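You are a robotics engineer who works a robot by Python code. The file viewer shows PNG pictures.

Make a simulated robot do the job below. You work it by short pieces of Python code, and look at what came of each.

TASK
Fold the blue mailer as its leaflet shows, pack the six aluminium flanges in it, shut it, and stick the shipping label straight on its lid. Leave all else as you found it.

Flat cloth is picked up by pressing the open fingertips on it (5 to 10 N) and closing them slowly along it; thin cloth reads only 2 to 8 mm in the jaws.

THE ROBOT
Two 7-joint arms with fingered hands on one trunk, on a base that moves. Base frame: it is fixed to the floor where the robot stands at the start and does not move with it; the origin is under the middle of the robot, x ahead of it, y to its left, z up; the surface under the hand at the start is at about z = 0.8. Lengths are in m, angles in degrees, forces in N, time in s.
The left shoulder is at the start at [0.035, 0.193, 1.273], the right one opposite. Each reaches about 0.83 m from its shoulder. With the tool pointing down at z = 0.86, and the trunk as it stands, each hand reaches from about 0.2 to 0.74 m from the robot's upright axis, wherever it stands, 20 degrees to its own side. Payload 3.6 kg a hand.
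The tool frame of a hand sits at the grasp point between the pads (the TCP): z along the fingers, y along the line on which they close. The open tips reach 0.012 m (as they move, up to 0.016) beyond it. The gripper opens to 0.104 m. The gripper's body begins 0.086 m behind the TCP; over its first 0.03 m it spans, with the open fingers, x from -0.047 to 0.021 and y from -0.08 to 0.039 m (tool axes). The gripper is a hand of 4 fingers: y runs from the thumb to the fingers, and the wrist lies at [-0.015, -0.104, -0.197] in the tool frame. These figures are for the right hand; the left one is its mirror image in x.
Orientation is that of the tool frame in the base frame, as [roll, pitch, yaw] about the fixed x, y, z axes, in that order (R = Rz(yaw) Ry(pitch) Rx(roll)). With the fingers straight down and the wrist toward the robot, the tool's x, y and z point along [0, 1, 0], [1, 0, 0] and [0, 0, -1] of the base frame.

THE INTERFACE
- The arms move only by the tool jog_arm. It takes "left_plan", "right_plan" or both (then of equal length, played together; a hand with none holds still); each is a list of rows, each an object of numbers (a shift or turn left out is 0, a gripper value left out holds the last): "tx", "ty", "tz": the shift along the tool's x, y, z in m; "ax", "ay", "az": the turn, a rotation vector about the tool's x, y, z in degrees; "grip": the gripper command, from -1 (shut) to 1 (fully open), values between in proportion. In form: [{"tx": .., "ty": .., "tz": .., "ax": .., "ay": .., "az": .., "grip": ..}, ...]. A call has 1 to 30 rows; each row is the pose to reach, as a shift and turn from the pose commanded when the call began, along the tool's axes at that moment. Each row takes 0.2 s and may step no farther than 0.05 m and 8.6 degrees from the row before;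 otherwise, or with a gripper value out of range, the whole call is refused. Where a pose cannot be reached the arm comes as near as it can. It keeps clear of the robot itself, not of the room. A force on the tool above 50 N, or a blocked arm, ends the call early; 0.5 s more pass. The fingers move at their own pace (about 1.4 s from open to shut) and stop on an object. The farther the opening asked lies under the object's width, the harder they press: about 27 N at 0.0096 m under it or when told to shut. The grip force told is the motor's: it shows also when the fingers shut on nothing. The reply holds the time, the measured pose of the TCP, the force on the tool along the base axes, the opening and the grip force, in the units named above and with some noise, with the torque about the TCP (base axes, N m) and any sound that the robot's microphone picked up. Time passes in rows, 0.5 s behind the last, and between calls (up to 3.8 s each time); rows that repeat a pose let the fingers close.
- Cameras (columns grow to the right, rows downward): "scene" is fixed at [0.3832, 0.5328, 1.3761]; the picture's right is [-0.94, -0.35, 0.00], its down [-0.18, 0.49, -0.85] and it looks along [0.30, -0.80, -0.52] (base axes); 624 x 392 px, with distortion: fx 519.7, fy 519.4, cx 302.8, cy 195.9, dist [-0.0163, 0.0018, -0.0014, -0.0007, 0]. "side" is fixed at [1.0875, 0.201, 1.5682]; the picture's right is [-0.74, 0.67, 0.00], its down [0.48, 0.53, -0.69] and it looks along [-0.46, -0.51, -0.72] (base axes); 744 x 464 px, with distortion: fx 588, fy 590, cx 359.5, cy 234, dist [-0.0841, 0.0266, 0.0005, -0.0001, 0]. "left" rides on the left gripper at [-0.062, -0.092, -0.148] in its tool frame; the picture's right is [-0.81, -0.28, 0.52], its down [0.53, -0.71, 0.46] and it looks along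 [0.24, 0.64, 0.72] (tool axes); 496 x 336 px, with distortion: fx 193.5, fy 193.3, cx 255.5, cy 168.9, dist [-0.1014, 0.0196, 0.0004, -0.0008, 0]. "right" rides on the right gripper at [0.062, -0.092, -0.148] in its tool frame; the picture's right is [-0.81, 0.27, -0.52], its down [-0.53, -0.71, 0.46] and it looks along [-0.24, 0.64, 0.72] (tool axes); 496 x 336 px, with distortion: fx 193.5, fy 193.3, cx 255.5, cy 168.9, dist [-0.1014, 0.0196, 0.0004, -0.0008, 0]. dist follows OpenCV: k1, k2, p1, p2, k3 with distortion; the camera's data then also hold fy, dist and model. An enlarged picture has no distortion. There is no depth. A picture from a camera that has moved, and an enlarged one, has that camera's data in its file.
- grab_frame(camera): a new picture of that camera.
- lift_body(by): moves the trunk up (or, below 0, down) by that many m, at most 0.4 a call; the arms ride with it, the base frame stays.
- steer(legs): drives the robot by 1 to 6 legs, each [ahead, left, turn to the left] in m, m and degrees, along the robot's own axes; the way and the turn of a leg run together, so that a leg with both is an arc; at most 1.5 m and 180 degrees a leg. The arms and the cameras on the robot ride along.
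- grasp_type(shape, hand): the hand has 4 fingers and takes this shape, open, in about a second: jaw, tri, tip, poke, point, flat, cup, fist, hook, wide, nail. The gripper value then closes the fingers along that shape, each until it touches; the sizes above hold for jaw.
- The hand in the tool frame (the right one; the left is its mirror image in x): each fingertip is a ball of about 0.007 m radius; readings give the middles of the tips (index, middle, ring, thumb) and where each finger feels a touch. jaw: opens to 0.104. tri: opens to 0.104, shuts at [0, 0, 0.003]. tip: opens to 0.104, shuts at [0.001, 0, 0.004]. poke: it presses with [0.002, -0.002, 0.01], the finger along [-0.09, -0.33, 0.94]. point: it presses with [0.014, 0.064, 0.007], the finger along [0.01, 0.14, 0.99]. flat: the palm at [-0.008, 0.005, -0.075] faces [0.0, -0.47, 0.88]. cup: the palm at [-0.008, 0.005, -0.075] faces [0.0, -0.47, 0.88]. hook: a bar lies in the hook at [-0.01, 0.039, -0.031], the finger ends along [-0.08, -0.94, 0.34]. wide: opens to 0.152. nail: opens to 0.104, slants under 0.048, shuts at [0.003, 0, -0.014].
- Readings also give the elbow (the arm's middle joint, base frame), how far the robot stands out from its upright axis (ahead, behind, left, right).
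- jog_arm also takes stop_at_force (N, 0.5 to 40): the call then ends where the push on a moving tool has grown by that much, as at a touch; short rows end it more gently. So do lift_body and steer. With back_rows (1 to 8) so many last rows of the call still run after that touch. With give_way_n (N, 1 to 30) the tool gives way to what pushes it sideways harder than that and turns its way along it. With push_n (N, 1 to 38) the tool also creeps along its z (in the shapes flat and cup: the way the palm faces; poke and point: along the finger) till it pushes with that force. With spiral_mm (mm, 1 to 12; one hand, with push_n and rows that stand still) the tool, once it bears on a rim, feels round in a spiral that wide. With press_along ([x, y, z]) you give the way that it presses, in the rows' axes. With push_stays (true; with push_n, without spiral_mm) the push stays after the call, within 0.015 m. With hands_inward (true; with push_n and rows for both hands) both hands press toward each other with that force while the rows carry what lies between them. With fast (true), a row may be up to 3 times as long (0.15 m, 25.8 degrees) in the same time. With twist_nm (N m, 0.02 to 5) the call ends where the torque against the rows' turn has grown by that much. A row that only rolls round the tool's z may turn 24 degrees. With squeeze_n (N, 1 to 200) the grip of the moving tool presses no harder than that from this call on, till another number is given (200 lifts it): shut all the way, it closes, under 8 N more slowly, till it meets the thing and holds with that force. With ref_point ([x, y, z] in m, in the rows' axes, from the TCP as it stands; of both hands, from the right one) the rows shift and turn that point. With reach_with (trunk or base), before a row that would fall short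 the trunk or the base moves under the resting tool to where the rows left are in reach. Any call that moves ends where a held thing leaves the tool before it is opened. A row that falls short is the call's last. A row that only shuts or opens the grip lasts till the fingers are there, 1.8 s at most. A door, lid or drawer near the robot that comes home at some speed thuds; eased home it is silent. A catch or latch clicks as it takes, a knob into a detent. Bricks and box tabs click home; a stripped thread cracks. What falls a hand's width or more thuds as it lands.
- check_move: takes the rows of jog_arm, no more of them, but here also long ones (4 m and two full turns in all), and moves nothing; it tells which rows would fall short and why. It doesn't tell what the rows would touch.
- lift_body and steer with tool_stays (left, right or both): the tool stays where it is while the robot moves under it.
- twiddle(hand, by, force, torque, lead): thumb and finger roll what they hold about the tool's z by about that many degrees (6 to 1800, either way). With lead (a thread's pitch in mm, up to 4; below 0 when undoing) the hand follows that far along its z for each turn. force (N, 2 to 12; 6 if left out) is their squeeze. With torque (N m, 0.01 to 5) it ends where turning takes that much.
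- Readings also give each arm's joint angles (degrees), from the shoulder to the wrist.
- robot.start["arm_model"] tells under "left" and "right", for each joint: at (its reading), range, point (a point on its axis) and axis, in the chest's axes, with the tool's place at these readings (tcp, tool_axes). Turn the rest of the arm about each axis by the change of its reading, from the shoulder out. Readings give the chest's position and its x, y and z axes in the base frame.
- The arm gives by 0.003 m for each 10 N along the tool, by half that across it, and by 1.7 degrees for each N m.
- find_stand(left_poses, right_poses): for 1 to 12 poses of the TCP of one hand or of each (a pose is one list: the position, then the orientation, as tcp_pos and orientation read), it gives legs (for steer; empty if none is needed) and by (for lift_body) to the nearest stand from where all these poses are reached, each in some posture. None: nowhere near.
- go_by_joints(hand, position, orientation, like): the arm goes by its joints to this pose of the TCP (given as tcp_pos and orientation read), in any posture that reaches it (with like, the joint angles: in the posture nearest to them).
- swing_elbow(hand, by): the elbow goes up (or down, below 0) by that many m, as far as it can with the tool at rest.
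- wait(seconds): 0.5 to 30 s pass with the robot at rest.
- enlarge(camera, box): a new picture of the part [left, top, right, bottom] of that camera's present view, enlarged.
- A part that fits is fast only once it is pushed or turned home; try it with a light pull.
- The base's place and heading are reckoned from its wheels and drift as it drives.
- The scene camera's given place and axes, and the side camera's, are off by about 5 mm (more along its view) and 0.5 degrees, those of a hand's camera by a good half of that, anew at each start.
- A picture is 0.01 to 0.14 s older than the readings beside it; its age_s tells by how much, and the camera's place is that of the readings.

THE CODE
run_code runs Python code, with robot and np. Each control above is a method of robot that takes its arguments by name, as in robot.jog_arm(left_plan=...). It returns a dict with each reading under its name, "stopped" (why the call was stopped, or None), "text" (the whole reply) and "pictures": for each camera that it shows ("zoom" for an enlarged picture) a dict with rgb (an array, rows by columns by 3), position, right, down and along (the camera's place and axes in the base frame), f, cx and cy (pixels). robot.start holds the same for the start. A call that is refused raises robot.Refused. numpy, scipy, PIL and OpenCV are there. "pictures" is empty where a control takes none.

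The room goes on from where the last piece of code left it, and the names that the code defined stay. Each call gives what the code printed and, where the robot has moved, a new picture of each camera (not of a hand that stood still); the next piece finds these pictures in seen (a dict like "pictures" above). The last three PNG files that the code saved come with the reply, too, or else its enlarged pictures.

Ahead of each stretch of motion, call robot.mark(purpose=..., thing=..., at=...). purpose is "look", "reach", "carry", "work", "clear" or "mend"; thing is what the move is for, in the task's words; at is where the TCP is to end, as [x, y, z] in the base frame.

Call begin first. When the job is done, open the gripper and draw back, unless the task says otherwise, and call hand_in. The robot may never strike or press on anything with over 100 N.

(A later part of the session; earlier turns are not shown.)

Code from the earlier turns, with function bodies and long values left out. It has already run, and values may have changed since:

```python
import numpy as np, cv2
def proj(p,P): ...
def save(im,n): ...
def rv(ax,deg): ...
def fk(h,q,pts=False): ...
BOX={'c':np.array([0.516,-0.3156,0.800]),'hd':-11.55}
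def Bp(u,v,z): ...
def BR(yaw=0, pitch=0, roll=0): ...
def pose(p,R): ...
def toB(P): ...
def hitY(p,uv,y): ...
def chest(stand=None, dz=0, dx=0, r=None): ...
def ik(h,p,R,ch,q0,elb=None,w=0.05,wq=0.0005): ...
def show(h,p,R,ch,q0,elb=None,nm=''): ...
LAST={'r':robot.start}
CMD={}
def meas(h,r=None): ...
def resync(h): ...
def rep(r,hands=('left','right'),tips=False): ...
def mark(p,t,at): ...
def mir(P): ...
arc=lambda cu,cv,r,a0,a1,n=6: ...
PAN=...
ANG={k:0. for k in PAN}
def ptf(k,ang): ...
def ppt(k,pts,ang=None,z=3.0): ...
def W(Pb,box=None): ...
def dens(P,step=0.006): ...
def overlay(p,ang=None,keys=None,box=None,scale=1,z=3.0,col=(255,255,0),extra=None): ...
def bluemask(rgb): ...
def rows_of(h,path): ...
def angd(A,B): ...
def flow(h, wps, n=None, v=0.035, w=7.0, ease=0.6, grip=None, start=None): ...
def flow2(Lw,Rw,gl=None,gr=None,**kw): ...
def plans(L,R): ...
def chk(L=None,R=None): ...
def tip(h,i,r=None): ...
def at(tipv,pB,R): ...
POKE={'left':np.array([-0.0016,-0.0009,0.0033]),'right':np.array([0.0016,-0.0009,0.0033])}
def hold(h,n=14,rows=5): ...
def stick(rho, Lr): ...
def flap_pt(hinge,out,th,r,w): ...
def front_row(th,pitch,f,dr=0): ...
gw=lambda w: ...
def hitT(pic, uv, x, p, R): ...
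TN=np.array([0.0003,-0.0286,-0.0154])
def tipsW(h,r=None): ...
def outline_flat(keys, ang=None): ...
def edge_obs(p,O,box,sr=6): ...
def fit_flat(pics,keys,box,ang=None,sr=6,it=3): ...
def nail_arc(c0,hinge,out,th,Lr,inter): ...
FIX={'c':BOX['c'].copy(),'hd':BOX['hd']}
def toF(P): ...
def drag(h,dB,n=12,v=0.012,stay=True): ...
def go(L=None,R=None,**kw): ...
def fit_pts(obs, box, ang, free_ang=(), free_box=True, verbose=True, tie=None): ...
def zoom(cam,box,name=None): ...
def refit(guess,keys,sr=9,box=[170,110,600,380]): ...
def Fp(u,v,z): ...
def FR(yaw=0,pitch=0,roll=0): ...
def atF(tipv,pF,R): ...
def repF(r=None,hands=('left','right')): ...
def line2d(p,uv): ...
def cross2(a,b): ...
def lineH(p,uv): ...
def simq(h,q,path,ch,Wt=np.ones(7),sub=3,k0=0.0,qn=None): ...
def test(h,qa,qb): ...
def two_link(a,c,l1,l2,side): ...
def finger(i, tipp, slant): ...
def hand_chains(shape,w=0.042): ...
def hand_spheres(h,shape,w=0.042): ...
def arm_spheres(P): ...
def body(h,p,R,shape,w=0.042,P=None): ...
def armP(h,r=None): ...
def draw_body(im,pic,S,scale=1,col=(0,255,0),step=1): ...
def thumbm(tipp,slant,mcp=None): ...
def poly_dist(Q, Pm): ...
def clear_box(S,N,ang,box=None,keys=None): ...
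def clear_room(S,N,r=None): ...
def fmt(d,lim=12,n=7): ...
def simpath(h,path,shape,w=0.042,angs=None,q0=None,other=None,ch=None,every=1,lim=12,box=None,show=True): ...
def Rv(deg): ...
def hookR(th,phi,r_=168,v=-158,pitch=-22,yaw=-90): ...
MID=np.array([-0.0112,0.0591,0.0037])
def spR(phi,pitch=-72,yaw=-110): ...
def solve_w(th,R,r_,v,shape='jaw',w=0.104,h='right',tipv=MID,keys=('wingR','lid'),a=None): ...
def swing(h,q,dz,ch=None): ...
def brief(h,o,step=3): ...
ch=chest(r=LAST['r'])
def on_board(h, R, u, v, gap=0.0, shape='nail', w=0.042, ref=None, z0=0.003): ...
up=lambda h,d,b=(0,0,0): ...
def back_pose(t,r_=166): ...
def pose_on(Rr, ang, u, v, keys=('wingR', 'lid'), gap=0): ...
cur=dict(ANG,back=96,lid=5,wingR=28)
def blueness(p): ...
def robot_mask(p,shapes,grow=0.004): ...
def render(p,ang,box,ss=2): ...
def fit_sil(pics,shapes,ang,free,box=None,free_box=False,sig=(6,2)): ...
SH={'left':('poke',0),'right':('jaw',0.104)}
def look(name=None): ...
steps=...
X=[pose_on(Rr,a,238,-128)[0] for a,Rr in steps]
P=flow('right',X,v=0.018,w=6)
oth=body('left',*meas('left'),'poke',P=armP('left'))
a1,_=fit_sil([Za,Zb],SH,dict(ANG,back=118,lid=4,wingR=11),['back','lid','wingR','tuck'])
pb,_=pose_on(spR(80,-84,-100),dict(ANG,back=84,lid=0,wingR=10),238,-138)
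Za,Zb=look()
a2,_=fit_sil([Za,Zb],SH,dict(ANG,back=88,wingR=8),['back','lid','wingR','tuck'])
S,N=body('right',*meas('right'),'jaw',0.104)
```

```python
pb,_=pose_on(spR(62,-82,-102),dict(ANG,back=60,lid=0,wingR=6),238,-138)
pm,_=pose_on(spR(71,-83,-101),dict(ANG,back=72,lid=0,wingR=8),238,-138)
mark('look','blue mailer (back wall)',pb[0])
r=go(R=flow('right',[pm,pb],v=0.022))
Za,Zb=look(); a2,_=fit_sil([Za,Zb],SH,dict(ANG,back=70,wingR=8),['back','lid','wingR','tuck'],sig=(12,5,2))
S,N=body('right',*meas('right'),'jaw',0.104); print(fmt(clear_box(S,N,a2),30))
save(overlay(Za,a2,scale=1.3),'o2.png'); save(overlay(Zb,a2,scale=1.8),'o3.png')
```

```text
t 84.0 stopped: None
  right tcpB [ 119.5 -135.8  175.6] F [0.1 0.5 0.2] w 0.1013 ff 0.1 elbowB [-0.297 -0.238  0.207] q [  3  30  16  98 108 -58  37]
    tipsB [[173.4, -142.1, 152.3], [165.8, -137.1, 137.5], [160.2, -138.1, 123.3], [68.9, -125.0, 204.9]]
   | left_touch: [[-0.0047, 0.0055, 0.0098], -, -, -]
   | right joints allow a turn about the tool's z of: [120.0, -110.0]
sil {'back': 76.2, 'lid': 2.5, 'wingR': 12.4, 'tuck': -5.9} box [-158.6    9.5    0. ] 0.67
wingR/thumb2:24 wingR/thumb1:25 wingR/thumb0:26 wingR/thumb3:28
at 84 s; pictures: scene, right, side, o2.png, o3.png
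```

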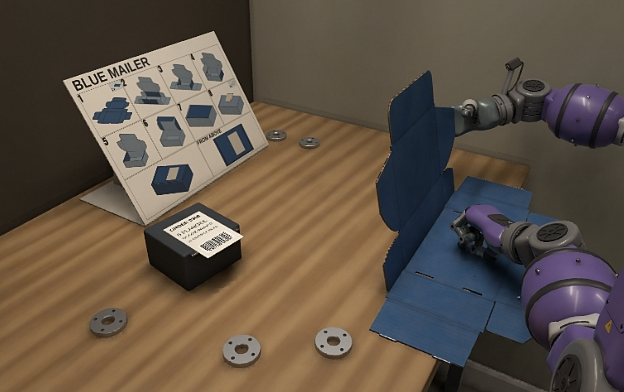

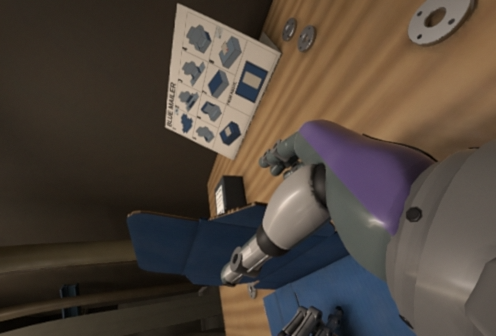

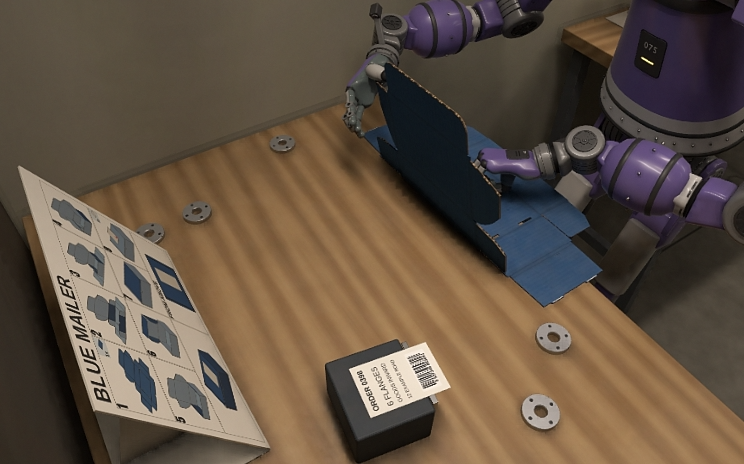

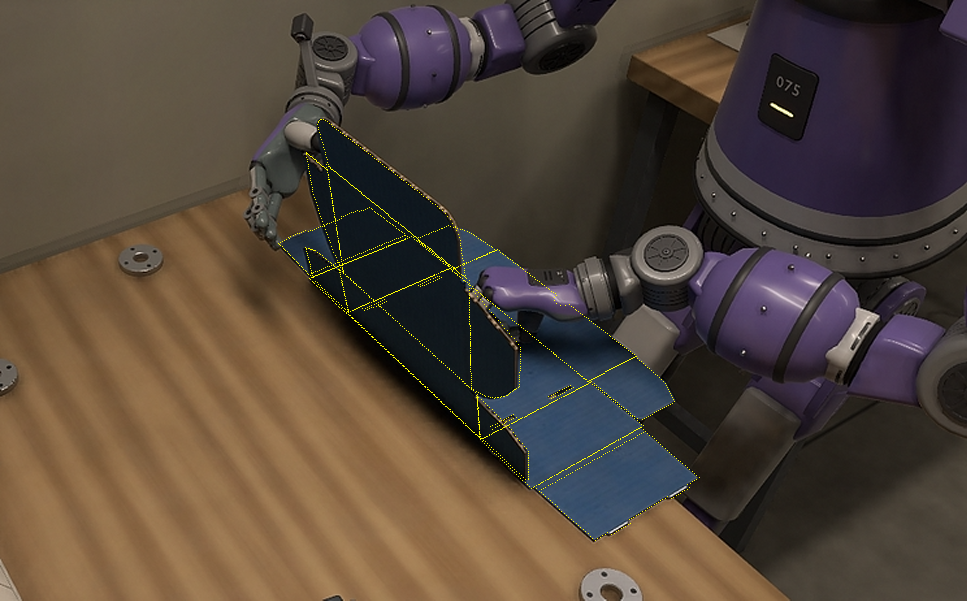

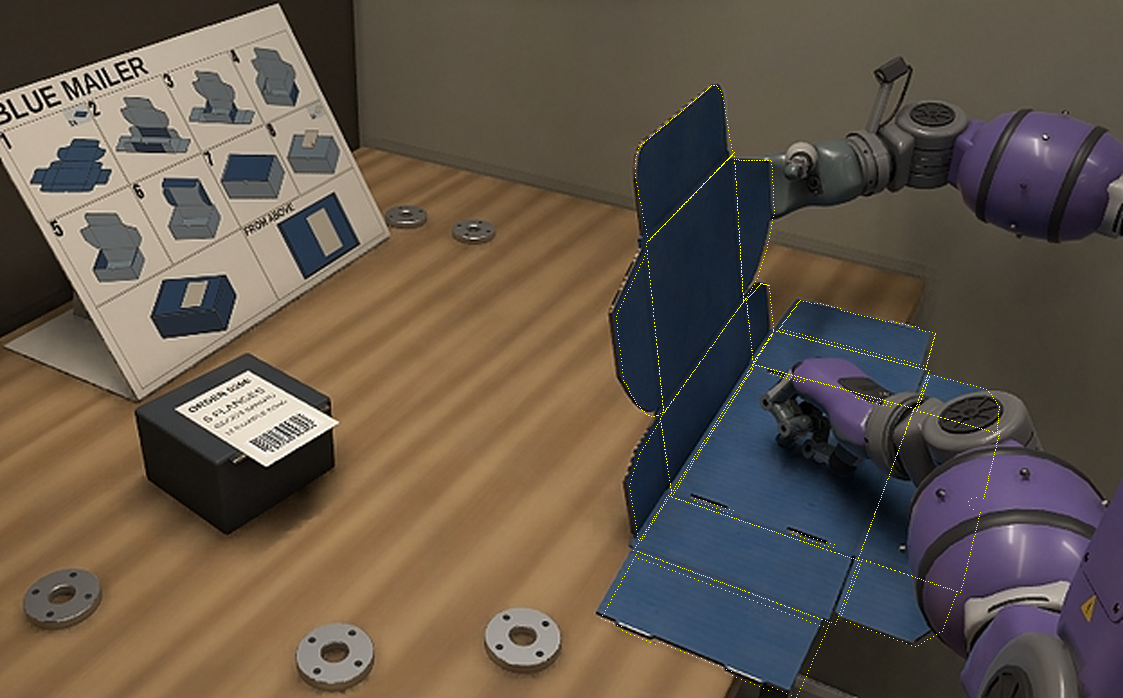

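```python
ANG.update(back=77.5,lid=1,wingR=8,tuck=-1)
tp=toB(tipsW('left')[0]); print(tp)
for yaw,pitch,roll,u in [(-45,28,28,0.006),(-45,36,25,0.006),(-55,30,35,0.006),(-45,32,20,-0.016),(-60,25,35,-0.016),(-70,20,40,-0.016)]:
    RH=BR(yaw,pitch,roll); hp=at(POKE['left'],(u,0.003,0.0105),RH)
    Lp=flow('left',[hp],v=0.02)
    oL=simq('left',LAST['r']['left_joint angles'],Lp,ch); other=body('left',*hp,'poke',P=oL[-1][1])
    print(yaw,pitch,roll,u,oL[-1][0].round(0),toF(oL[-1][1][3]).round(3),toF(oL[-1][1][5]).round(3),robot.check_move(**plans(Lp,None))['text'].split('\n')[0])
    for t,l in ((128,4),(135,4)): print('    ',t,fmt(clear_box(*other,dict(ANG,back=t,lid=l)),30,6))
```

```text
[0.0076 0.0011 0.0078]
-45 28 28 0.006 [ 15.  13. -75. 101. -65. -57.  53.] [-0.403  0.359  0.163] [-0.336  0.08   0.125] every row is in reach
     128 lid/ring0:-4 lid/ring1:-4 lid/palm:-4 base/index2:-0 lid/middle0:2 lid/middle1:2
     135 lid/palm:-14 lid/middle0:-10 lid/ring1:-9 lid/middle1:-8 lid/ring0:-6 lid/index0:-0
-45 36 25 0.006 [ 13.  15. -74.  99. -77. -52.  67.] [-0.41   0.373  0.165] [-0.341  0.099  0.102] every row is in reach
     128 lid/ring1:-1 lid/ring0:-1 base/index2:0 lid/palm:3 lid/middle0:3 lid/middle1:3
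     135 lid/palm:-13 lid/ring1:-8 lid/ring0:-8 lid/middle0:-8 lid/middle1:-8 base/index2:0
-55 30 35 0.006 [ 16.  16. -77. 100. -71. -53.  54.] [-0.396  0.375  0.165] [-0.338  0.097  0.109] every row is in reach
     128 base/index2:-0 lid/ring1:-0 lid/ring0:-0 lid/palm:4 lid/middle0:8 lid/middle1:8
     135 lid/palm:-13 lid/ring0:-10 lid/ring1:-9 lid/middle0:-3 lid/middle1:-3 base/index2:-0
-45 32 20 -0.016 [ 13.  18. -75. 104. -68. -50.  61.] [-0.413  0.386  0.168] [-0.348  0.108  0.12 ] every row is in reach
     128 base/index2:0 lid/ring0:9 lid/palm:10 lid/ring1:11 lid/middle0:17 lid/middle1:17
     135 lid/ring0:-9 lid/palm:-9 lid/ring1:-2 lid/middle0:-1 base/index2:0 lid/middle1:4
-60 25 35 -0.016 [ 17.  18. -80. 105. -63. -53.  45.] [-0.392  0.387  0.168] [-0.347  0.104  0.124] every row is in reach
     128 base/index2:-0 lid/ring1:15 lid/ring0:15 lid/palm:15 base/index1:18 lid/middle0:25
     135 lid/palm:-4 lid/ring0:-3 base/index2:-0 lid/ring1:2 lid/middle0:10 lid/middle1:12
-70 20 40 -0.016 [ 22.  21. -83. 107. -56. -51.  35.] [-0.369  0.399  0.173] [-0.338  0.115  0.129] every row is in reach
     128 base/index2:-0 base/index1:17 lid/palm:18 lid/ring1:19 lid/ring0:19 base/thumb3:29
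     135 lid/palm:-1 base/index2:-0 lid/ring0:1 lid/ring1:5 lid/middle0:16 base/index1:17
at 84 s; pictures: scene, side
```

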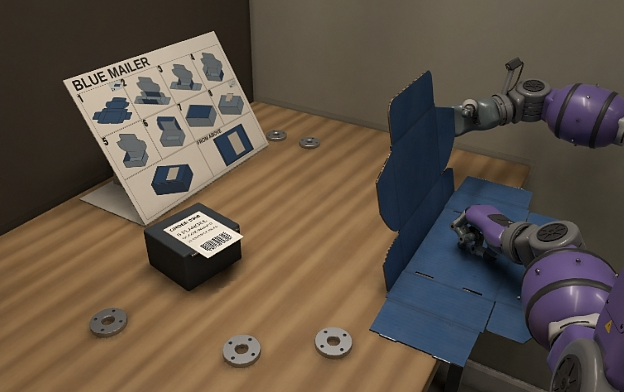

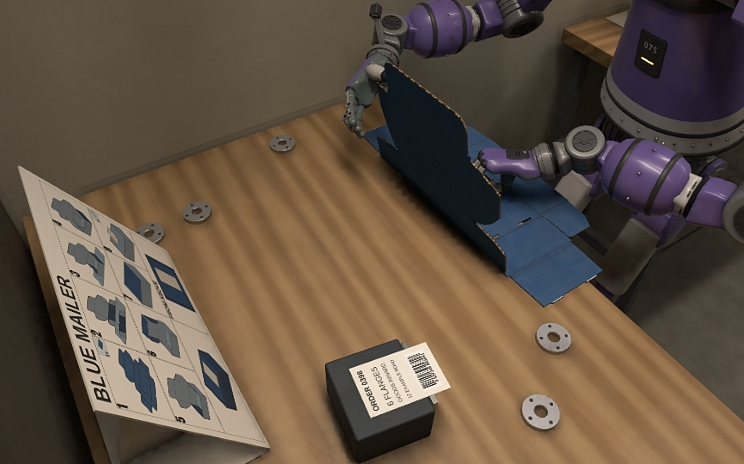

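```python
RH=BR(-60,15); resync('left')
Lw=[at(POKE['left'],(0.002,0.02,0.035),BR(-46,27,10)),at(POKE['left'],(0.0,0.19,0.04),BR(-58,16,2)),at(POKE['left'],(0.005,0.22,0.019),RH)]
L=flow('left',Lw,v=0.035); oL=simpath('left',L,'poke',every=3,lim=15)
hp=at(POKE['left'],(0.005,0.22,0.0105),RH); oth=body('left',*hp,'poke',P=oL[-1][1]); print(fmt(clear_box(*oth,dict(ANG,back=135,lid=4)),40))
steps=[(dict(ANG,back=80,lid=1,wingR=10),spR(76,-84,-99)),(dict(ANG,back=95,lid=3,wingR=14),spR(84,-86,-98)),(dict(ANG,back=108,lid=5,wingR=18),spR(92,-88,-97)),(dict(ANG,back=121,lid=5,wingR=18),spR(101,-88,-97)),(dict(ANG,back=134.5,lid=5,wingR=18),spR(109,-88,-97))]
X=[pose_on(Rr,a,238,-128)[0] for a,Rr in steps]
R_=flow('right',[X[0]],n=len(L))
oR=simq('right',LAST['r']['right_joint angles'],R_,ch)
P=flow('right',X[1:],v=0.02,w=6,start=X[0])
simpath('right',P,'jaw',0.104,angs=steps[-1][0],q0=oR[-1][0],other=oth,lim=20,every=4); chk(L,R_); chk(R=R_+P)
```

```text
0 [ 20  24 -74 113 -44 -47  53] e0 elb [-374  417  176] 
3 [ 28  45 -74 127 -21 -41  48] e0 elb [-344  516  238] 
6 [ 42  66 -82 125   0 -18  42] e0 elb [-328  588  334] 
7 [ 45  67 -85 121   3 -13  40] e0 elb [-325  590  340] inL/index2:9 table/index2:12
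inL/index2:0 beL/middle0:10 beL/middle1:10 spL/index2:13 sideL/index2:19 beL/index1:20 beL/index0:20
0 [ -7  22  25 102 117 -66  15] e0 elb [-505 -194  200] 
4 [-11  16  30  97 125 -81  -7] e0 elb [-533 -167  199] lid/thumb3:15 wingR/thumb3:15 tuck/thumb3:18
8 [ -9  12  32  80 129 -99 -32] e0 elb [-527 -147  190] wingR/ring2:8 wingR/ring0:12 wingR/ring1:13 wingR/middle2:16 lid/ring2:17 wingR/middle0:20 lid/middle2:20
9 [  -9   12   32   77  129 -101  -35] e0 elb [-523 -147  188] wingR/ring2:0 wingR/ring0:6 wingR/ring1:6 wingR/middle2:8 wingR/middle0:13 wingR/middle1:14 lid/ring2:15
CHECK: every row is in reach
left fingertips at the last pose, as now bent (base frame): [[0.409, -0.07, 0.811], [0.413, -0.047, 0.858], [0.426, -0.037, 0.865], [0.4, -0.055, 0.853]]
right fingertips at the last pose, as now bent (base frame): [[0.461, -0.43, 0.976], [0.458, -0.426, 0.96], [0.454, -0.427, 0.944], [0.349, -0.4, 1.001]]
CHECK: every row is in reach
right fingertips at the last pose, as now bent (base frame): [[0.309, -0.404, 0.936], [0.314, -0.402, 0.92], [0.32, -0.405, 0.905], [0.2, -0.382, 0.892]]
at 84 s; pictures: scene, side
```

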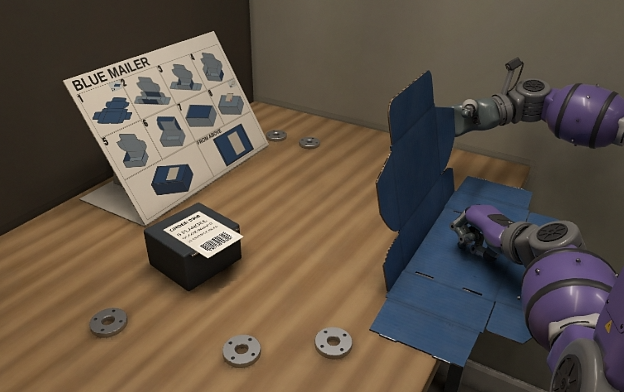

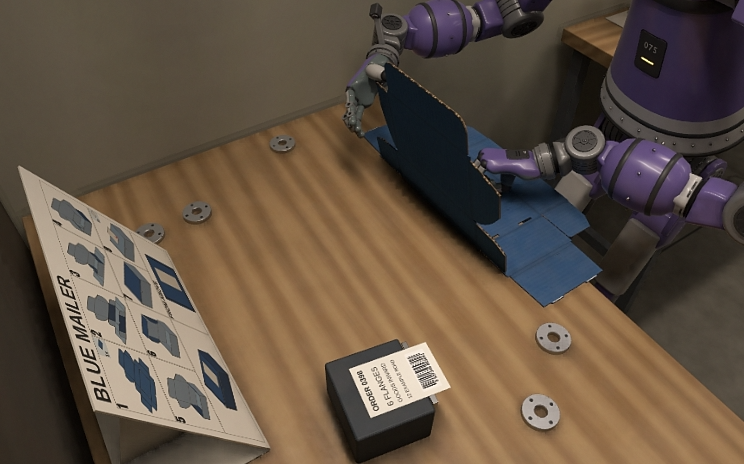

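```python
import re,ast
def getcmd(h):
    t=robot.check_move(**{h+'_plan':[{'tx':0.0}]})['text']
    m=re.search(h+r' fingertips at the last pose.*?: (\[\[.*?\]\])',t); F=np.array(ast.literal_eval(m.group(1)))
    p,R=meas(h); Tt=np.array(LAST['r'][h+'_fingertips'])
    Rc=CMD[h][1] if angd(CMD[h][1],R)<3 else R
    pc=(F-Tt@Rc.T).mean(0); CMD[h]=(pc,Rc); return (pc-p)*1000
print(getcmd('left'),getcmd('right'))
Lw[0]=(meas('left')[0]+np.array([0,0,0.018]),CMD['left'][1])
Lw[2]=at(POKE['left'],(0.003,0.224,0.014),RH)
L=flow('left',Lw,v=0.03); R_=flow('right',[pose_on(spR(74,-84,-99),dict(ANG,back=75,lid=1,wingR=8),238,-128)[0]],n=len(L))
mark('reach','blue mailer (hold the left flap)',L[-1][0])
r=go(L,R_)
mark('work','blue mailer (overbend the back wall)',X[-1][0])
r=hold('left',28,rows=4)
P=flow('right',X,v=0.02,w=6)
r=go(R=P+[P[-1]]*3); rep(r,['left'],True)
Za,Zb=look(); a1,bx=fit_sil([Za,Zb],SH,dict(ANG,back=131,lid=4,wingR=18),['back','lid','wingR','tuck'],free_box=True,sig=(10,5,2))
save(overlay(Za,a1,box=bx,scale=1.3),'o1.png')
```

```text
[  1.7208  -1.2607 -11.2001] [ 0.6712 -0.9277  0.0909]
t 87.0 stopped: None
  left tcpB [  3.2 224.1  20.3] F [0.5 1.1 1. ] w 0.0 ff 0.2 elbowB [-0.163  0.581  0.34 ] q [ 42  67 -82 122   6 -14  37]
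    tipsB [[1.3, 222.2, 17.6], [3.1, 241.9, 65.0], [15.0, 254.0, 71.3], [-8.7, 232.3, 58.8]]
  right tcpB [  71.2 -128.7  182.8] F [-0.  -0.4 -0.1] w 0.1013 ff 0.0 elbowB [-0.327 -0.206  0.195] q [ -3  24  22 101 114 -64  20]
    tipsB [[129.1, -133.0, 171.7], [124.5, -128.9, 155.4], [122.1, -130.5, 140.4], [15.1, -119.8, 200.3]]
   | left joints allow a turn about the tool's z of: [260.0, -140.0]
   | right joints allow a turn about the tool's z of: [150.0, -100.0]
   (resync left )
t 88.1 stopped: None
  left tcpB [  3.7 221.6  12.4] F [ 1.   3.4 27.9] w 0.0 ff 0.0 elbowB [-0.165  0.577  0.331] q [ 40  66 -81 120   5 -12  37]
    tipsB [[0.1, 220.6, 9.5], [3.3, 240.1, 56.9], [15.1, 252.2, 63.0], [-8.5, 230.5, 50.7]]
   | left_mean force: [0.53, 1.13, 10.36]
   | left_touch: [[-0.0052, 0.001, 0.0102], -, -, -]
   | right_mean force: [-0.06, -0.05, 0.06]
   | left joints allow a turn about the tool's z of: [260.0, -120.0]
t 91.3 stopped: None
  right tcpB [ -93.  -131.   111.4] F [ 0.3 -0.7  1.2] w 0.1013 ff 0.1 elbowB [-0.363 -0.149  0.186] q [  -8   12   32   77  130 -102  -35]
    tipsB [[-39.4, -130.9, 136.3], [-33.8, -127.4, 120.2], [-28.7, -129.2, 105.4], [-149.1, -126.1, 92.4]]
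   | left_mean force: [-1.42, 7.06, 27.2]
   | left_touch: [[-0.0046, 0.0043, 0.01], -, -, -]
   | right_mean force: [0.83, -1.23, 0.93]
   | right_touch: [-, -, [-0.0295, 0.0537, 0.001], -]
   | right joints allow a turn about the tool's z of: [190.0, -40.0]
t 91.3 stopped: None
  left tcpB [  4.1 222.8  11.9] F [-3.6  6.5 27.1] w 0.0 ff 0.2 elbowB [-0.165  0.58   0.334] q [ 40  66 -81 120   5 -12  37]
    tipsB [[2.6, 221.3, 9.1], [3.8, 241.3, 56.4], [15.7, 253.4, 62.5], [-8.0, 231.6, 50.2]]
   | left_mean force: [-1.42, 7.06, 27.2]
   | left_touch: [[-0.0046, 0.0043, 0.01], -, -, -]
   | right_mean force: [0.83, -1.23, 0.93]
   | right_touch: [-, -, [-0.0295, 0.0537, 0.001], -]
   | right joints allow a turn about the tool's z of: [190.0, -40.0]
sil {'back': 131.4, 'lid': 6.0, 'wingR': 19.4, 'tuck': -1.8} box [-161.1    6.8    0. ] -0.35
at 91 s; pictures: scene, right, left, side, o1.png
```

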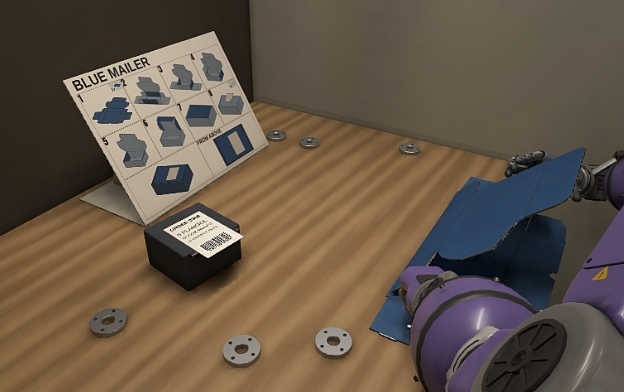

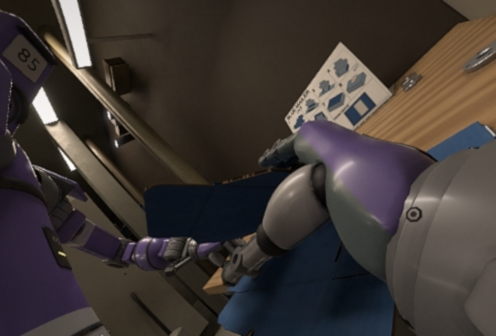

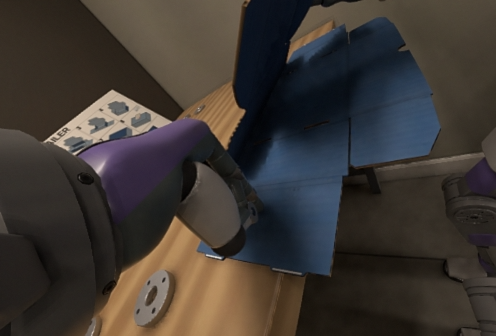

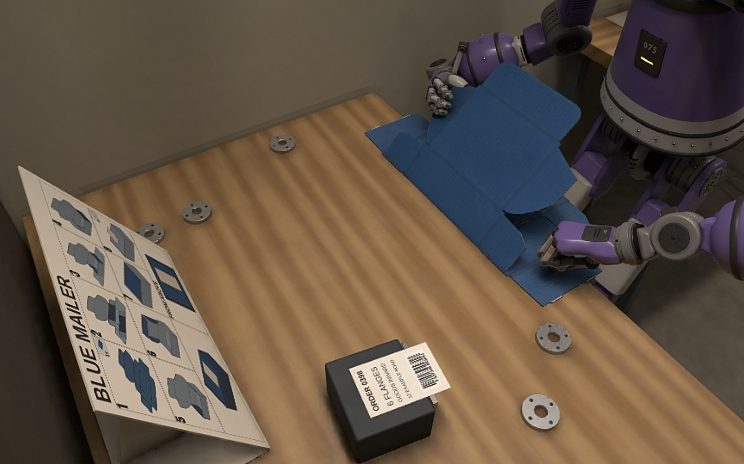

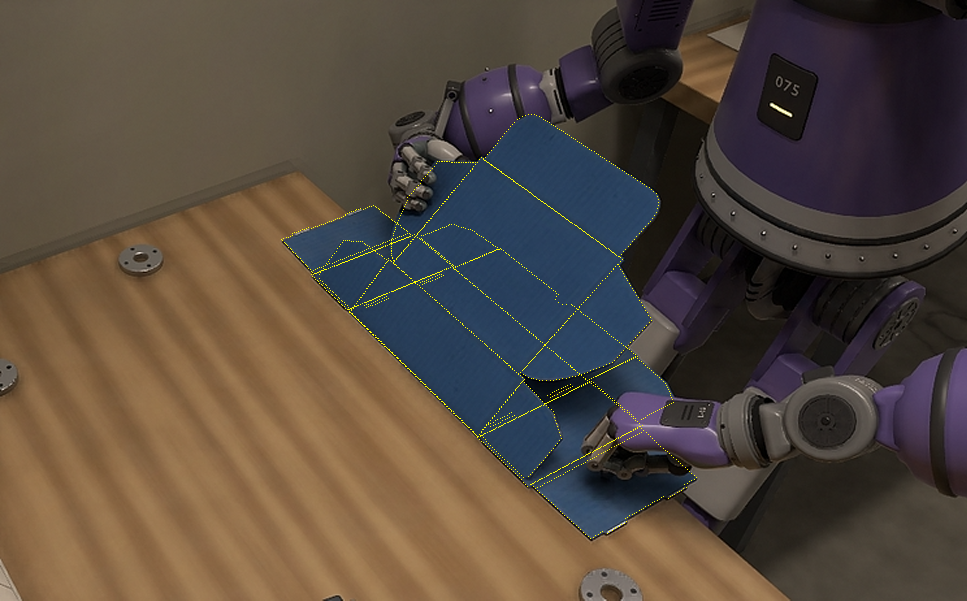

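```python
BOX.update(bx)
steps=[(dict(ANG,back=118,lid=4,wingR=16),spR(99,-86,-97)),(dict(ANG,back=100,lid=2,wingR=12),spR(88,-80,-98)),(dict(ANG,back=82,lid=0,wingR=8),spR(78,-72,-98))]
X=[pose_on(Rr,a,238,-138)[0] for a,Rr in steps]
P=flow('right',X,v=0.025,w=7)
mark('clear','blue mailer (back wall)',P[-1][0])
r=go(R=P)
Za,Zb=look(); a2,bx=fit_sil([Za,Zb],SH,dict(ANG,back=88,lid=0,wingR=10),['back','lid','wingR','tuck'],free_box=True,sig=(10,5,2))
S,N=body('right',*meas('right'),'jaw',0.104); print(fmt(clear_box(S,N,a2,bx),30))
save(overlay(Za,a2,box=bx,scale=1.3),'o1.png'); zoom('side',[355,50,455,150],'o2.png');
```

```text
t 94.1 stopped: None
  right tcpB [  61.3 -124.5  183.2] F [ 0.4 -0.4 -0.1] w 0.1013 ff 0.2 elbowB [-0.373 -0.184  0.202] q [-12  17  26 112 109 -52  18]
    tipsB [[117.6, -140.4, 175.1], [114.5, -136.7, 158.3], [110.7, -138.1, 142.1], [7.4, -103.9, 197.5]]
   | left_touch: [[-0.005, 0.0039, 0.0108], -, -, -]
   | right joints allow a turn about the tool's z of: [190.0, -130.0]
sil {'back': 89.5, 'lid': 5.8, 'wingR': 15.2, 'tuck': -3.2} box [-161.6    5.6    0. ] -0.04
wingR/ring0:18 wingR/palm:21 wingR/middle0:22 wingR/index0:25 wingR/ring1:28
at 94 s; pictures: scene, right, side, o1.png, o2.png
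```

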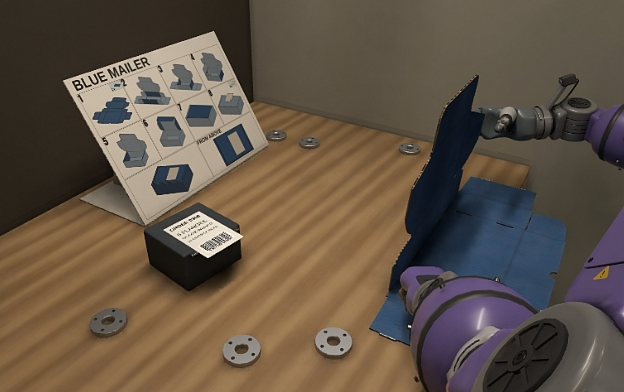

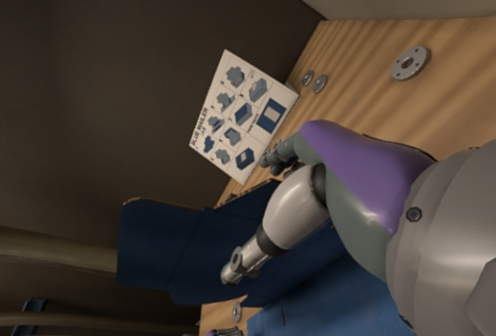

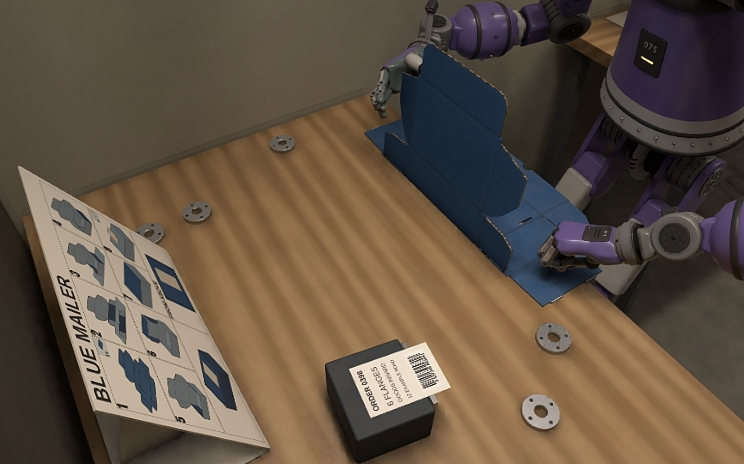

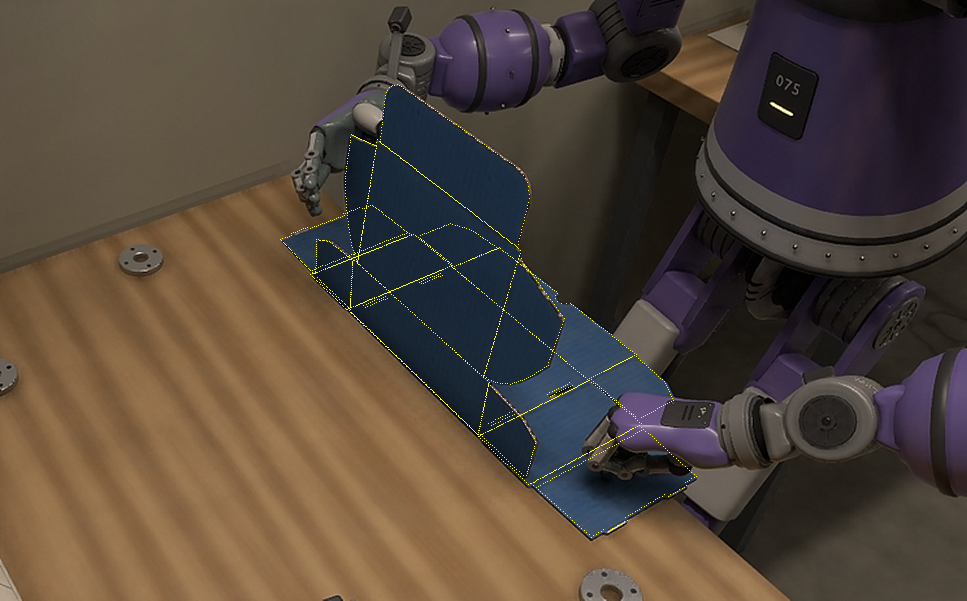

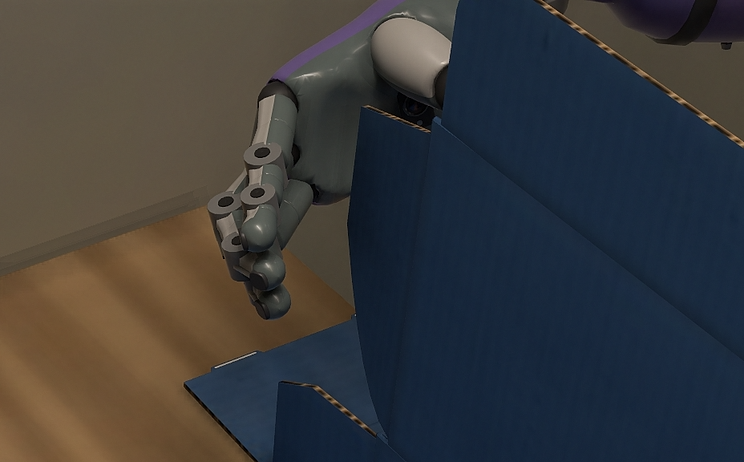

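```python
BOX.update(bx); ANG.update(back=90.5,lid=4.5,wingR=13,tuck=-1)
print(getcmd('left'),getcmd('right'))
RH=BR(-85,10,8); hp=at(POKE['left'],(0.012,0.03,0.0105),RH)
Lw=[(meas('left')[0]+np.array([0,0,0.018]),CMD['left'][1]),at(POKE['left'],(0.005,0.08,0.04),BR(-78,11,6)),at(POKE['left'],(0.012,0.03,0.016),RH)]
RF=BR(22,27)
Rw=[at(MID,(0.118,-0.195,0.160),BR(0,12,42)),at(MID,(0.06,-0.222,0.15),BR(5,12,8)),at(MID,(-0.085,-0.10,0.12),BR(15,22,0)),at(TN,(-0.172,-0.07,0.035),RF)]
L,R_=flow2(Lw,Rw); print(len(L))
oL=simpath('left',L,'poke',every=4,lim=15); oR=simpath('right',R_,'jaw',0.104,every=2,lim=25)
other=body('left',*hp,'poke',P=oL[-1][1]); print(fmt(clear_box(*other,dict(ANG,front=131)),30))
def fpose(th,r_=60,v=-62):
    c,_,_=flap_pt((-77,v),(-1,0),th,r_,-9.0); return at(TN,c,RF)
Pin=flow('right',[at(TN,(-0.170,-0.07,-0.004),RF),at(TN,(-0.150,-0.066,-0.012),RF),fpose(-2)],start=R_[-1][:2],v=0.015)
o2=simpath('right',Pin,'nail',q0=oR[-1][0],other=other,lim=15)
ths=list(range(8,131,12))+[131]
simpath('right',[fpose(t) for t in ths],'nail',q0=o2[-1][0],angs=[dict(ANG,front=t) for t in ths],other=other,lim=15); chk(L,R_)
```

```text
[ -0.3574   0.721  -12.0809] [ 0.9829 -1.0422  0.3353]
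24
0 [ 39  65 -81 118   4 -11  37] e0 elb [-333  586  329] inL/index2:-7 table/index2:-6 inL/index1:13
4 [ 44  68 -84 123   8 -13  36] e0 elb [-328  593  346] 
8 [ 53  64 -91 125  13 -18  30] e0 elb [-302  582  341] 
12 [ 59  53 -95 124  16 -27  26] e0 elb [-260  545  315] 
16 [ 64  42 -98 121  20 -33  23] e0 elb [-219  498  299] 
20 [  66   34 -100  115   23  -32   20] e0 elb [-196  463  291] 
23 [  67   30 -102  111   24  -31   18] e0 elb [-188  445  288] base/index2:6 table/index2:9
0 [-12  19  26 111 108 -53  18] e0 elb [-533 -178  202] wingR/ring0:24
2 [-11  22  27 110 107 -55  14] e0 elb [-526 -194  206] 
4 [-10  26  28 110 105 -57   8] e0 elb [-518 -213  213] 
6 [ -9  29  29 110 101 -58   2] e0 elb [-513 -231  222] 
8 [-10  33  30 112  97 -59  -5] e0 elb [-511 -247  233] 
10 [-13  35  31 117  88 -58  -9] e0 elb [-520 -259  246] 
12 [-21  34  35 128  73 -55  -7] e0 elb [-553 -255  260] 
14 [-30  29  38 136  62 -53 -11] e0 elb [-597 -228  271] wingR/index2:25
16 [-46  16  37 143  69 -40 -31] e0 elb [-669 -166  314] 
18 [-60   8  26 144  81 -26 -61] e2 elb [-711 -117  374] 
20 [-60   5  18 139  94 -24 -86] e0 elb [-713  -98  373] 
22 [ -55    2   14  131  101  -29 -101] e0 elb [-702  -79  342] 
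23 [ -52    1   14  127  103  -31 -105] e0 elb [-696  -73  329] 
base/index2:0 front/thumb3:15 front/thumb2:15 base/index1:22 front/index0:23 front/index1:26 lid/palm:27
0 [ -50    1   14  125  104  -32 -107] e0 elb [-692  -71  322] 
1 [ -48    0   14  121  105  -33 -109] e0 elb [-687  -67  312] front/thumb3:13
2 [ -47   -1   14  119  106  -34 -111] e0 elb [-682  -65  304] front/index2:11 front/thumb3:11
3 [ -44    0   12  117  104  -32 -109] e0 elb [-674  -69  293] front/index2:4 front/thumb3:5 front/middle2:9 front/middle1:9 front/ring1:11 front/ring2:11
4 [ -43    2   11  117  101  -30 -106] e0 elb [-669  -75  285] front/index2:3 front/thumb3:4 front/thumb2:7 front/middle2:8 front/middle1:8 front/ring1:10 front/ring2:10
5 [ -42    2   10  118   99  -28 -103] e0 elb [-666  -80  282] front/thumb2:-1 front/thumb3:2 front/index2:5 front/thumb1:9 front/middle2:10 front/middle1:10 base/index2:10
0 [ -43    3   10  121   98  -28 -101] e0 elb [-670  -83  288] front/thumb3:0 front/thumb2:0 front/thumb1:11 front/index2:13
1 [-45   4   9 123  95 -26 -97] e0 elb [-674  -88  294] front/thumb3:-0 front/thumb2:3 front/thumb1:11
2 [-45   5   9 126  92 -25 -92] e0 elb [-676  -95  298] front/thumb3:-0 front/thumb2:6 front/thumb1:13
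3 [-45   7   9 129  87 -24 -86] e0 elb [-676 -101  299] front/thumb3:-0 front/thumb2:9 front/thumb1:15
4 [-45   7   9 131  82 -25 -80] e0 elb [-674 -103  296] front/thumb3:-0 front/thumb2:13
5 [-43   6   9 132  76 -26 -74] e0 elb [-670 -101  290] front/thumb3:-0
6 [-41   5  10 133  71 -29 -69] e0 elb [-664  -95  280] front/thumb3:-0 front/middle2:15
7 [-39   4  11 134  67 -31 -65] e0 elb [-655  -91  269] front/thumb3:-0
8 [-36   4  11 133  64 -33 -62] e0 elb [-645  -87  257] front/thumb3:-0
9 [-33   3  11 132  62 -34 -60] e0 elb [-634  -84  246] front/thumb3:-0
10 [-30   3  11 130  60 -35 -59] e0 elb [-623  -83  236] front/thumb3:-0 front/thumb2:14
11 [-30   3  11 130  60 -35 -59] e0 elb [-621  -83  234] front/thumb3:0 front/thumb2:13
CHECK: every row is in reach
left fingertips at the last pose, as now bent (base frame): [[0.38, -0.257, 0.813], [0.385, -0.245, 0.863], [0.4, -0.242, 0.872], [0.371, -0.246, 0.855]]
right fingertips at the last pose, as now bent (base frame): [[0.265, -0.299, 0.859], [0.269, -0.315, 0.858], [0.271, -0.332, 0.862], [0.162, -0.326, 0.806]]
at 94 s; pictures: scene, side
```

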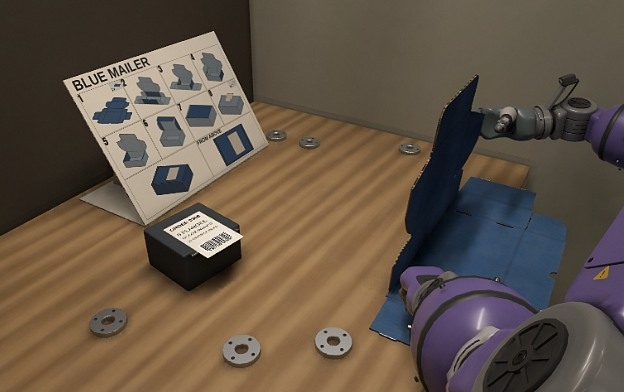

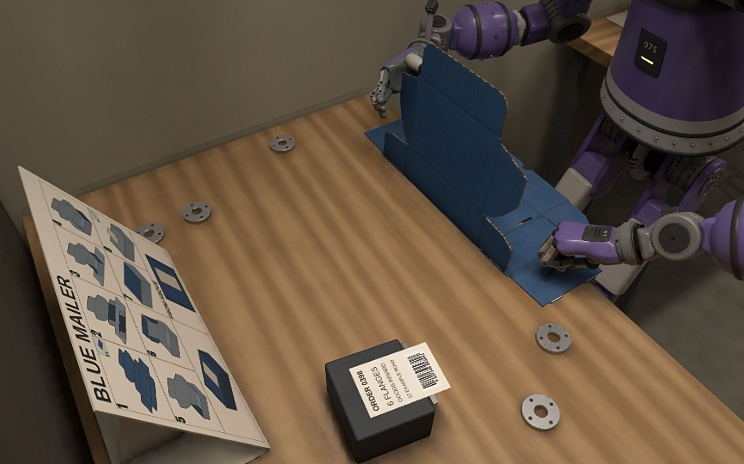

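```python
RF=BR(22,30)
Rw=[at(MID,(0.118,-0.195,0.160),BR(0,12,42)),at(MID,(0.06,-0.222,0.135),BR(5,12,8)),at(MID,(-0.06,-0.12,0.085),BR(15,22,0)),at(TN,(-0.172,-0.07,0.030),RF)]
L,R_=flow2(Lw,Rw); oR=simpath('right',R_,'jaw',0.104,every=5,lim=20)
mark('reach','blue mailer (front wall)',R_[-1][0])
r=go(L,R_)
r=hold('left',25,rows=4)
r=robot.grasp_type(shape='nail',hand='right'); LAST['r']=r; print(getcmd('right'))
Pin=flow('right',[at(TN,(-0.173,-0.07,0.02),RF)],n=3,grip=gw(0.042))+flow('right',[at(TN,(-0.170,-0.07,-0.004),RF),at(TN,(-0.150,-0.066,-0.012),RF),fpose(-2.5)],start=at(TN,(-0.173,-0.07,0.02),RF),v=0.012)
r=go(R=Pin)
zoom('right',[130,120,340,300],'o1.png'); zoom('left',[250,60,496,300],'o2.png');
```

```text
0 [-12  19  26 112 108 -53  18] e0 elb [-534 -178  203] 
5 [-10  28  29 110 103 -58   5] e0 elb [-515 -224  219] 
10 [-14  35  31 118  87 -57  -9] e0 elb [-522 -259  246] 
15 [-38  22  35 136  65 -43 -25] e0 elb [-634 -195  285] 
20 [ -53    6   16  129  105  -27 -100] e0 elb [-697 -101  335] 
22 [ -51    0   14  124  110  -34 -113] e0 elb [-693  -67  324] 
t 99.9 stopped: None
  left tcpB [12.6 30.6 16.3] F [-0.1  0.1  1. ] w 0.0 ff 0.0 elbowB [-0.024  0.437  0.284] q [  66   30 -101  111   24  -32   18]
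    tipsB [[10.0, 29.7, 13.4], [13.9, 42.3, 63.0], [28.7, 47.9, 71.8], [0.2, 39.0, 54.6]]
  right tcpB [-140.5  -56.3   32.6] F [-0.2 -0.7  0.6] w 0.1013 ff 0.0 elbowB [-0.531 -0.088  0.327] q [ -52    2   13  124  114  -32 -116]
    tipsB [[-94.2, -31.6, 59.7], [-87.1, -47.5, 58.5], [-82.6, -63.7, 62.1], [-186.8, -74.8, 0.2]]
   | left joints allow a turn about the tool's z of: [40.0, -100.0]
   | right joints allow a turn about the tool's z of: [20.0, -170.0]
   (resync left )
t 101.1 stopped: None
  left tcpB [13.7 27.3 12.7] F [ 1.5  2.3 24. ] w 0.0 ff 0.2 elbowB [-0.027  0.434  0.283] q [  66   30 -101  109   24  -30   17]
    tipsB [[10.1, 29.7, 9.7], [15.0, 39.9, 59.2], [29.8, 45.5, 67.9], [1.3, 36.5, 50.8]]
   | left_mean force: [0.54, 1.12, 15.85]
   | left_touch: [[-0.0048, -0.0008, 0.0106], -, -, -]
   | right_mean force: [0.0, -0.12, 0.16]
   | left joints allow a turn about the tool's z of: [40.0, -90.0]
[ 0.3048 -1.0723  1.1055]
t 105.1 stopped: None
  right tcpB [-105.1  -49.    -9.5] F [-0.8 -1.2  0.3] w 0.0434 ff 0.0 elbowB [-0.5   -0.119  0.286] q [ -42    9    6  116  118  -24 -119]
    tipsB [[-89.2, -41.5, 16.7], [-126.6, -67.5, 29.1], [-127.4, -85.1, 34.5], [-135.5, -60.2, -10.2]]
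   | left_touch: [[-0.0052, 0.0018, 0.0104], -, -, -]
   | right_touch: [-, -, -, [-0.0057, -0.04, -0.0342]]
   | right joints allow a turn about the tool's z of: [30.0, -250.0]
at 105 s; pictures: scene, right, left, side, o1.png, o2.png
```

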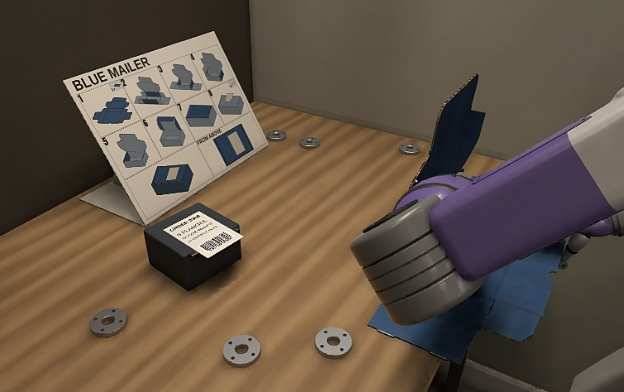

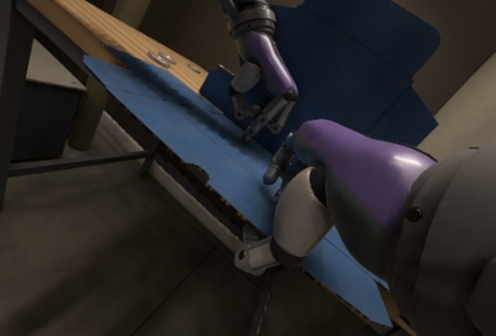

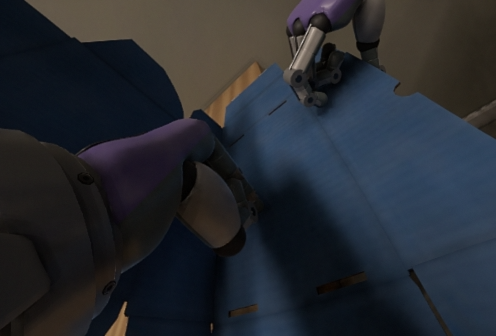

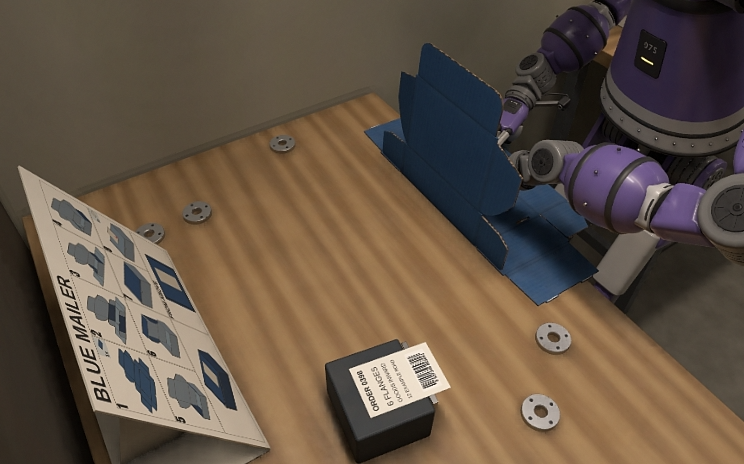

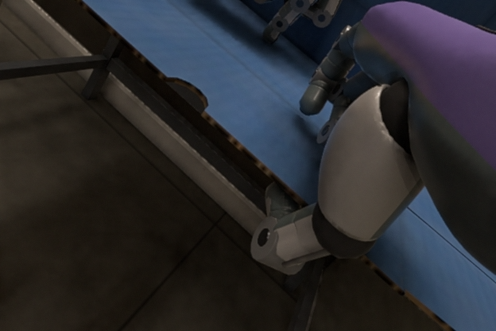

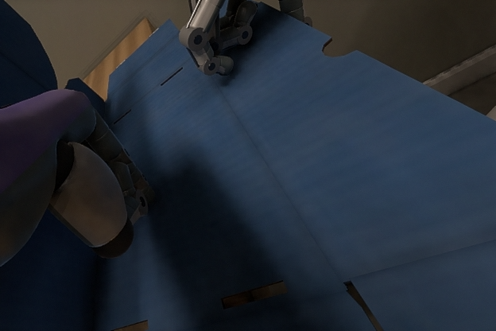

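```python
SH={'left':('poke',0),'right':('nail',0.042)}
Za,Zb=look(); a2,bx=fit_sil([Za,Zb],SH,ANG,['back','lid'],free_box=True,sig=(6,2)); BOX.update(bx)
print((toB(tipsW('right')[3])*1000).round(1))
ths=[0,5,12,21,31,42,54,66,78,90,101,111,120,126,130]
P=[fpose(t,63) for t in ths]; P+=[P[-1]]*2
mark('work','blue mailer (raise the front wall)',P[-1][0])
r=go(R=P); rep(r,['left'],True)
Vl=zoom('left',[230,20,496,336]); Vr=zoom('right',[40,60,340,336])
Za,Zb=look(); A1=dict(ANG,front=130)
save(overlay(Vl,A1,keys=['front','feL','feR','base'],scale=2),'o1.png'); save(overlay(Zb,A1,scale=1.8),'o2.png'); save(overlay(Za,A1,scale=1.3),'o3.png')
```

```text
sil {'back': 91.2, 'lid': 2.8} box [-159.7    0.6    0. ] -1.25
[-136.2  -58.   -10.2]
t 109.0 stopped: None
  right tcpB [-13.9 -47.6  59.1] F [-1.8  1.3  2.9] w 0.0434 ff 0.1 elbowB [-0.391 -0.297  0.299] q [ -29   47  -15  130  126   15 -100]
    tipsB [[1.9, -39.8, 85.3], [-34.7, -66.7, 97.7], [-35.2, -84.4, 103.0], [-44.5, -58.7, 57.5]]
   | left_mean force: [2.2, 4.78, 24.34]
   | left_touch: [[-0.0045, 0.0059, 0.0111], -, -, -]
   | right_mean force: [-2.55, 3.04, 2.84]
   | right_touch: [-, -, -, [-0.0009, -0.0226, -0.0076]]
   | right joints allow a turn about the tool's z of: [50.0, -270.0]
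t 109.0 stopped: None
  left tcpB [11.7 34.4 13.4] F [ 1.   3.5 24.8] w 0.0 ff 0.0 elbowB [-0.035  0.444  0.283] q [  66   30 -101  110   24  -30   18]
    tipsB [[10.9, 31.0, 10.7], [12.5, 47.1, 59.9], [27.1, 53.0, 68.6], [-1.3, 42.6, 51.8]]
   | left_mean force: [2.2, 4.78, 24.34]
   | left_touch: [[-0.0045, 0.0059, 0.0111], -, -, -]
   | right_mean force: [-2.55, 3.04, 2.84]
   | right_touch: [-, -, -, [-0.0009, -0.0226, -0.0076]]
   | right joints allow a turn about the tool's z of: [50.0, -270.0]
at 109 s; pictures: scene, right, side, o1.png, o2.png, o3.png
```

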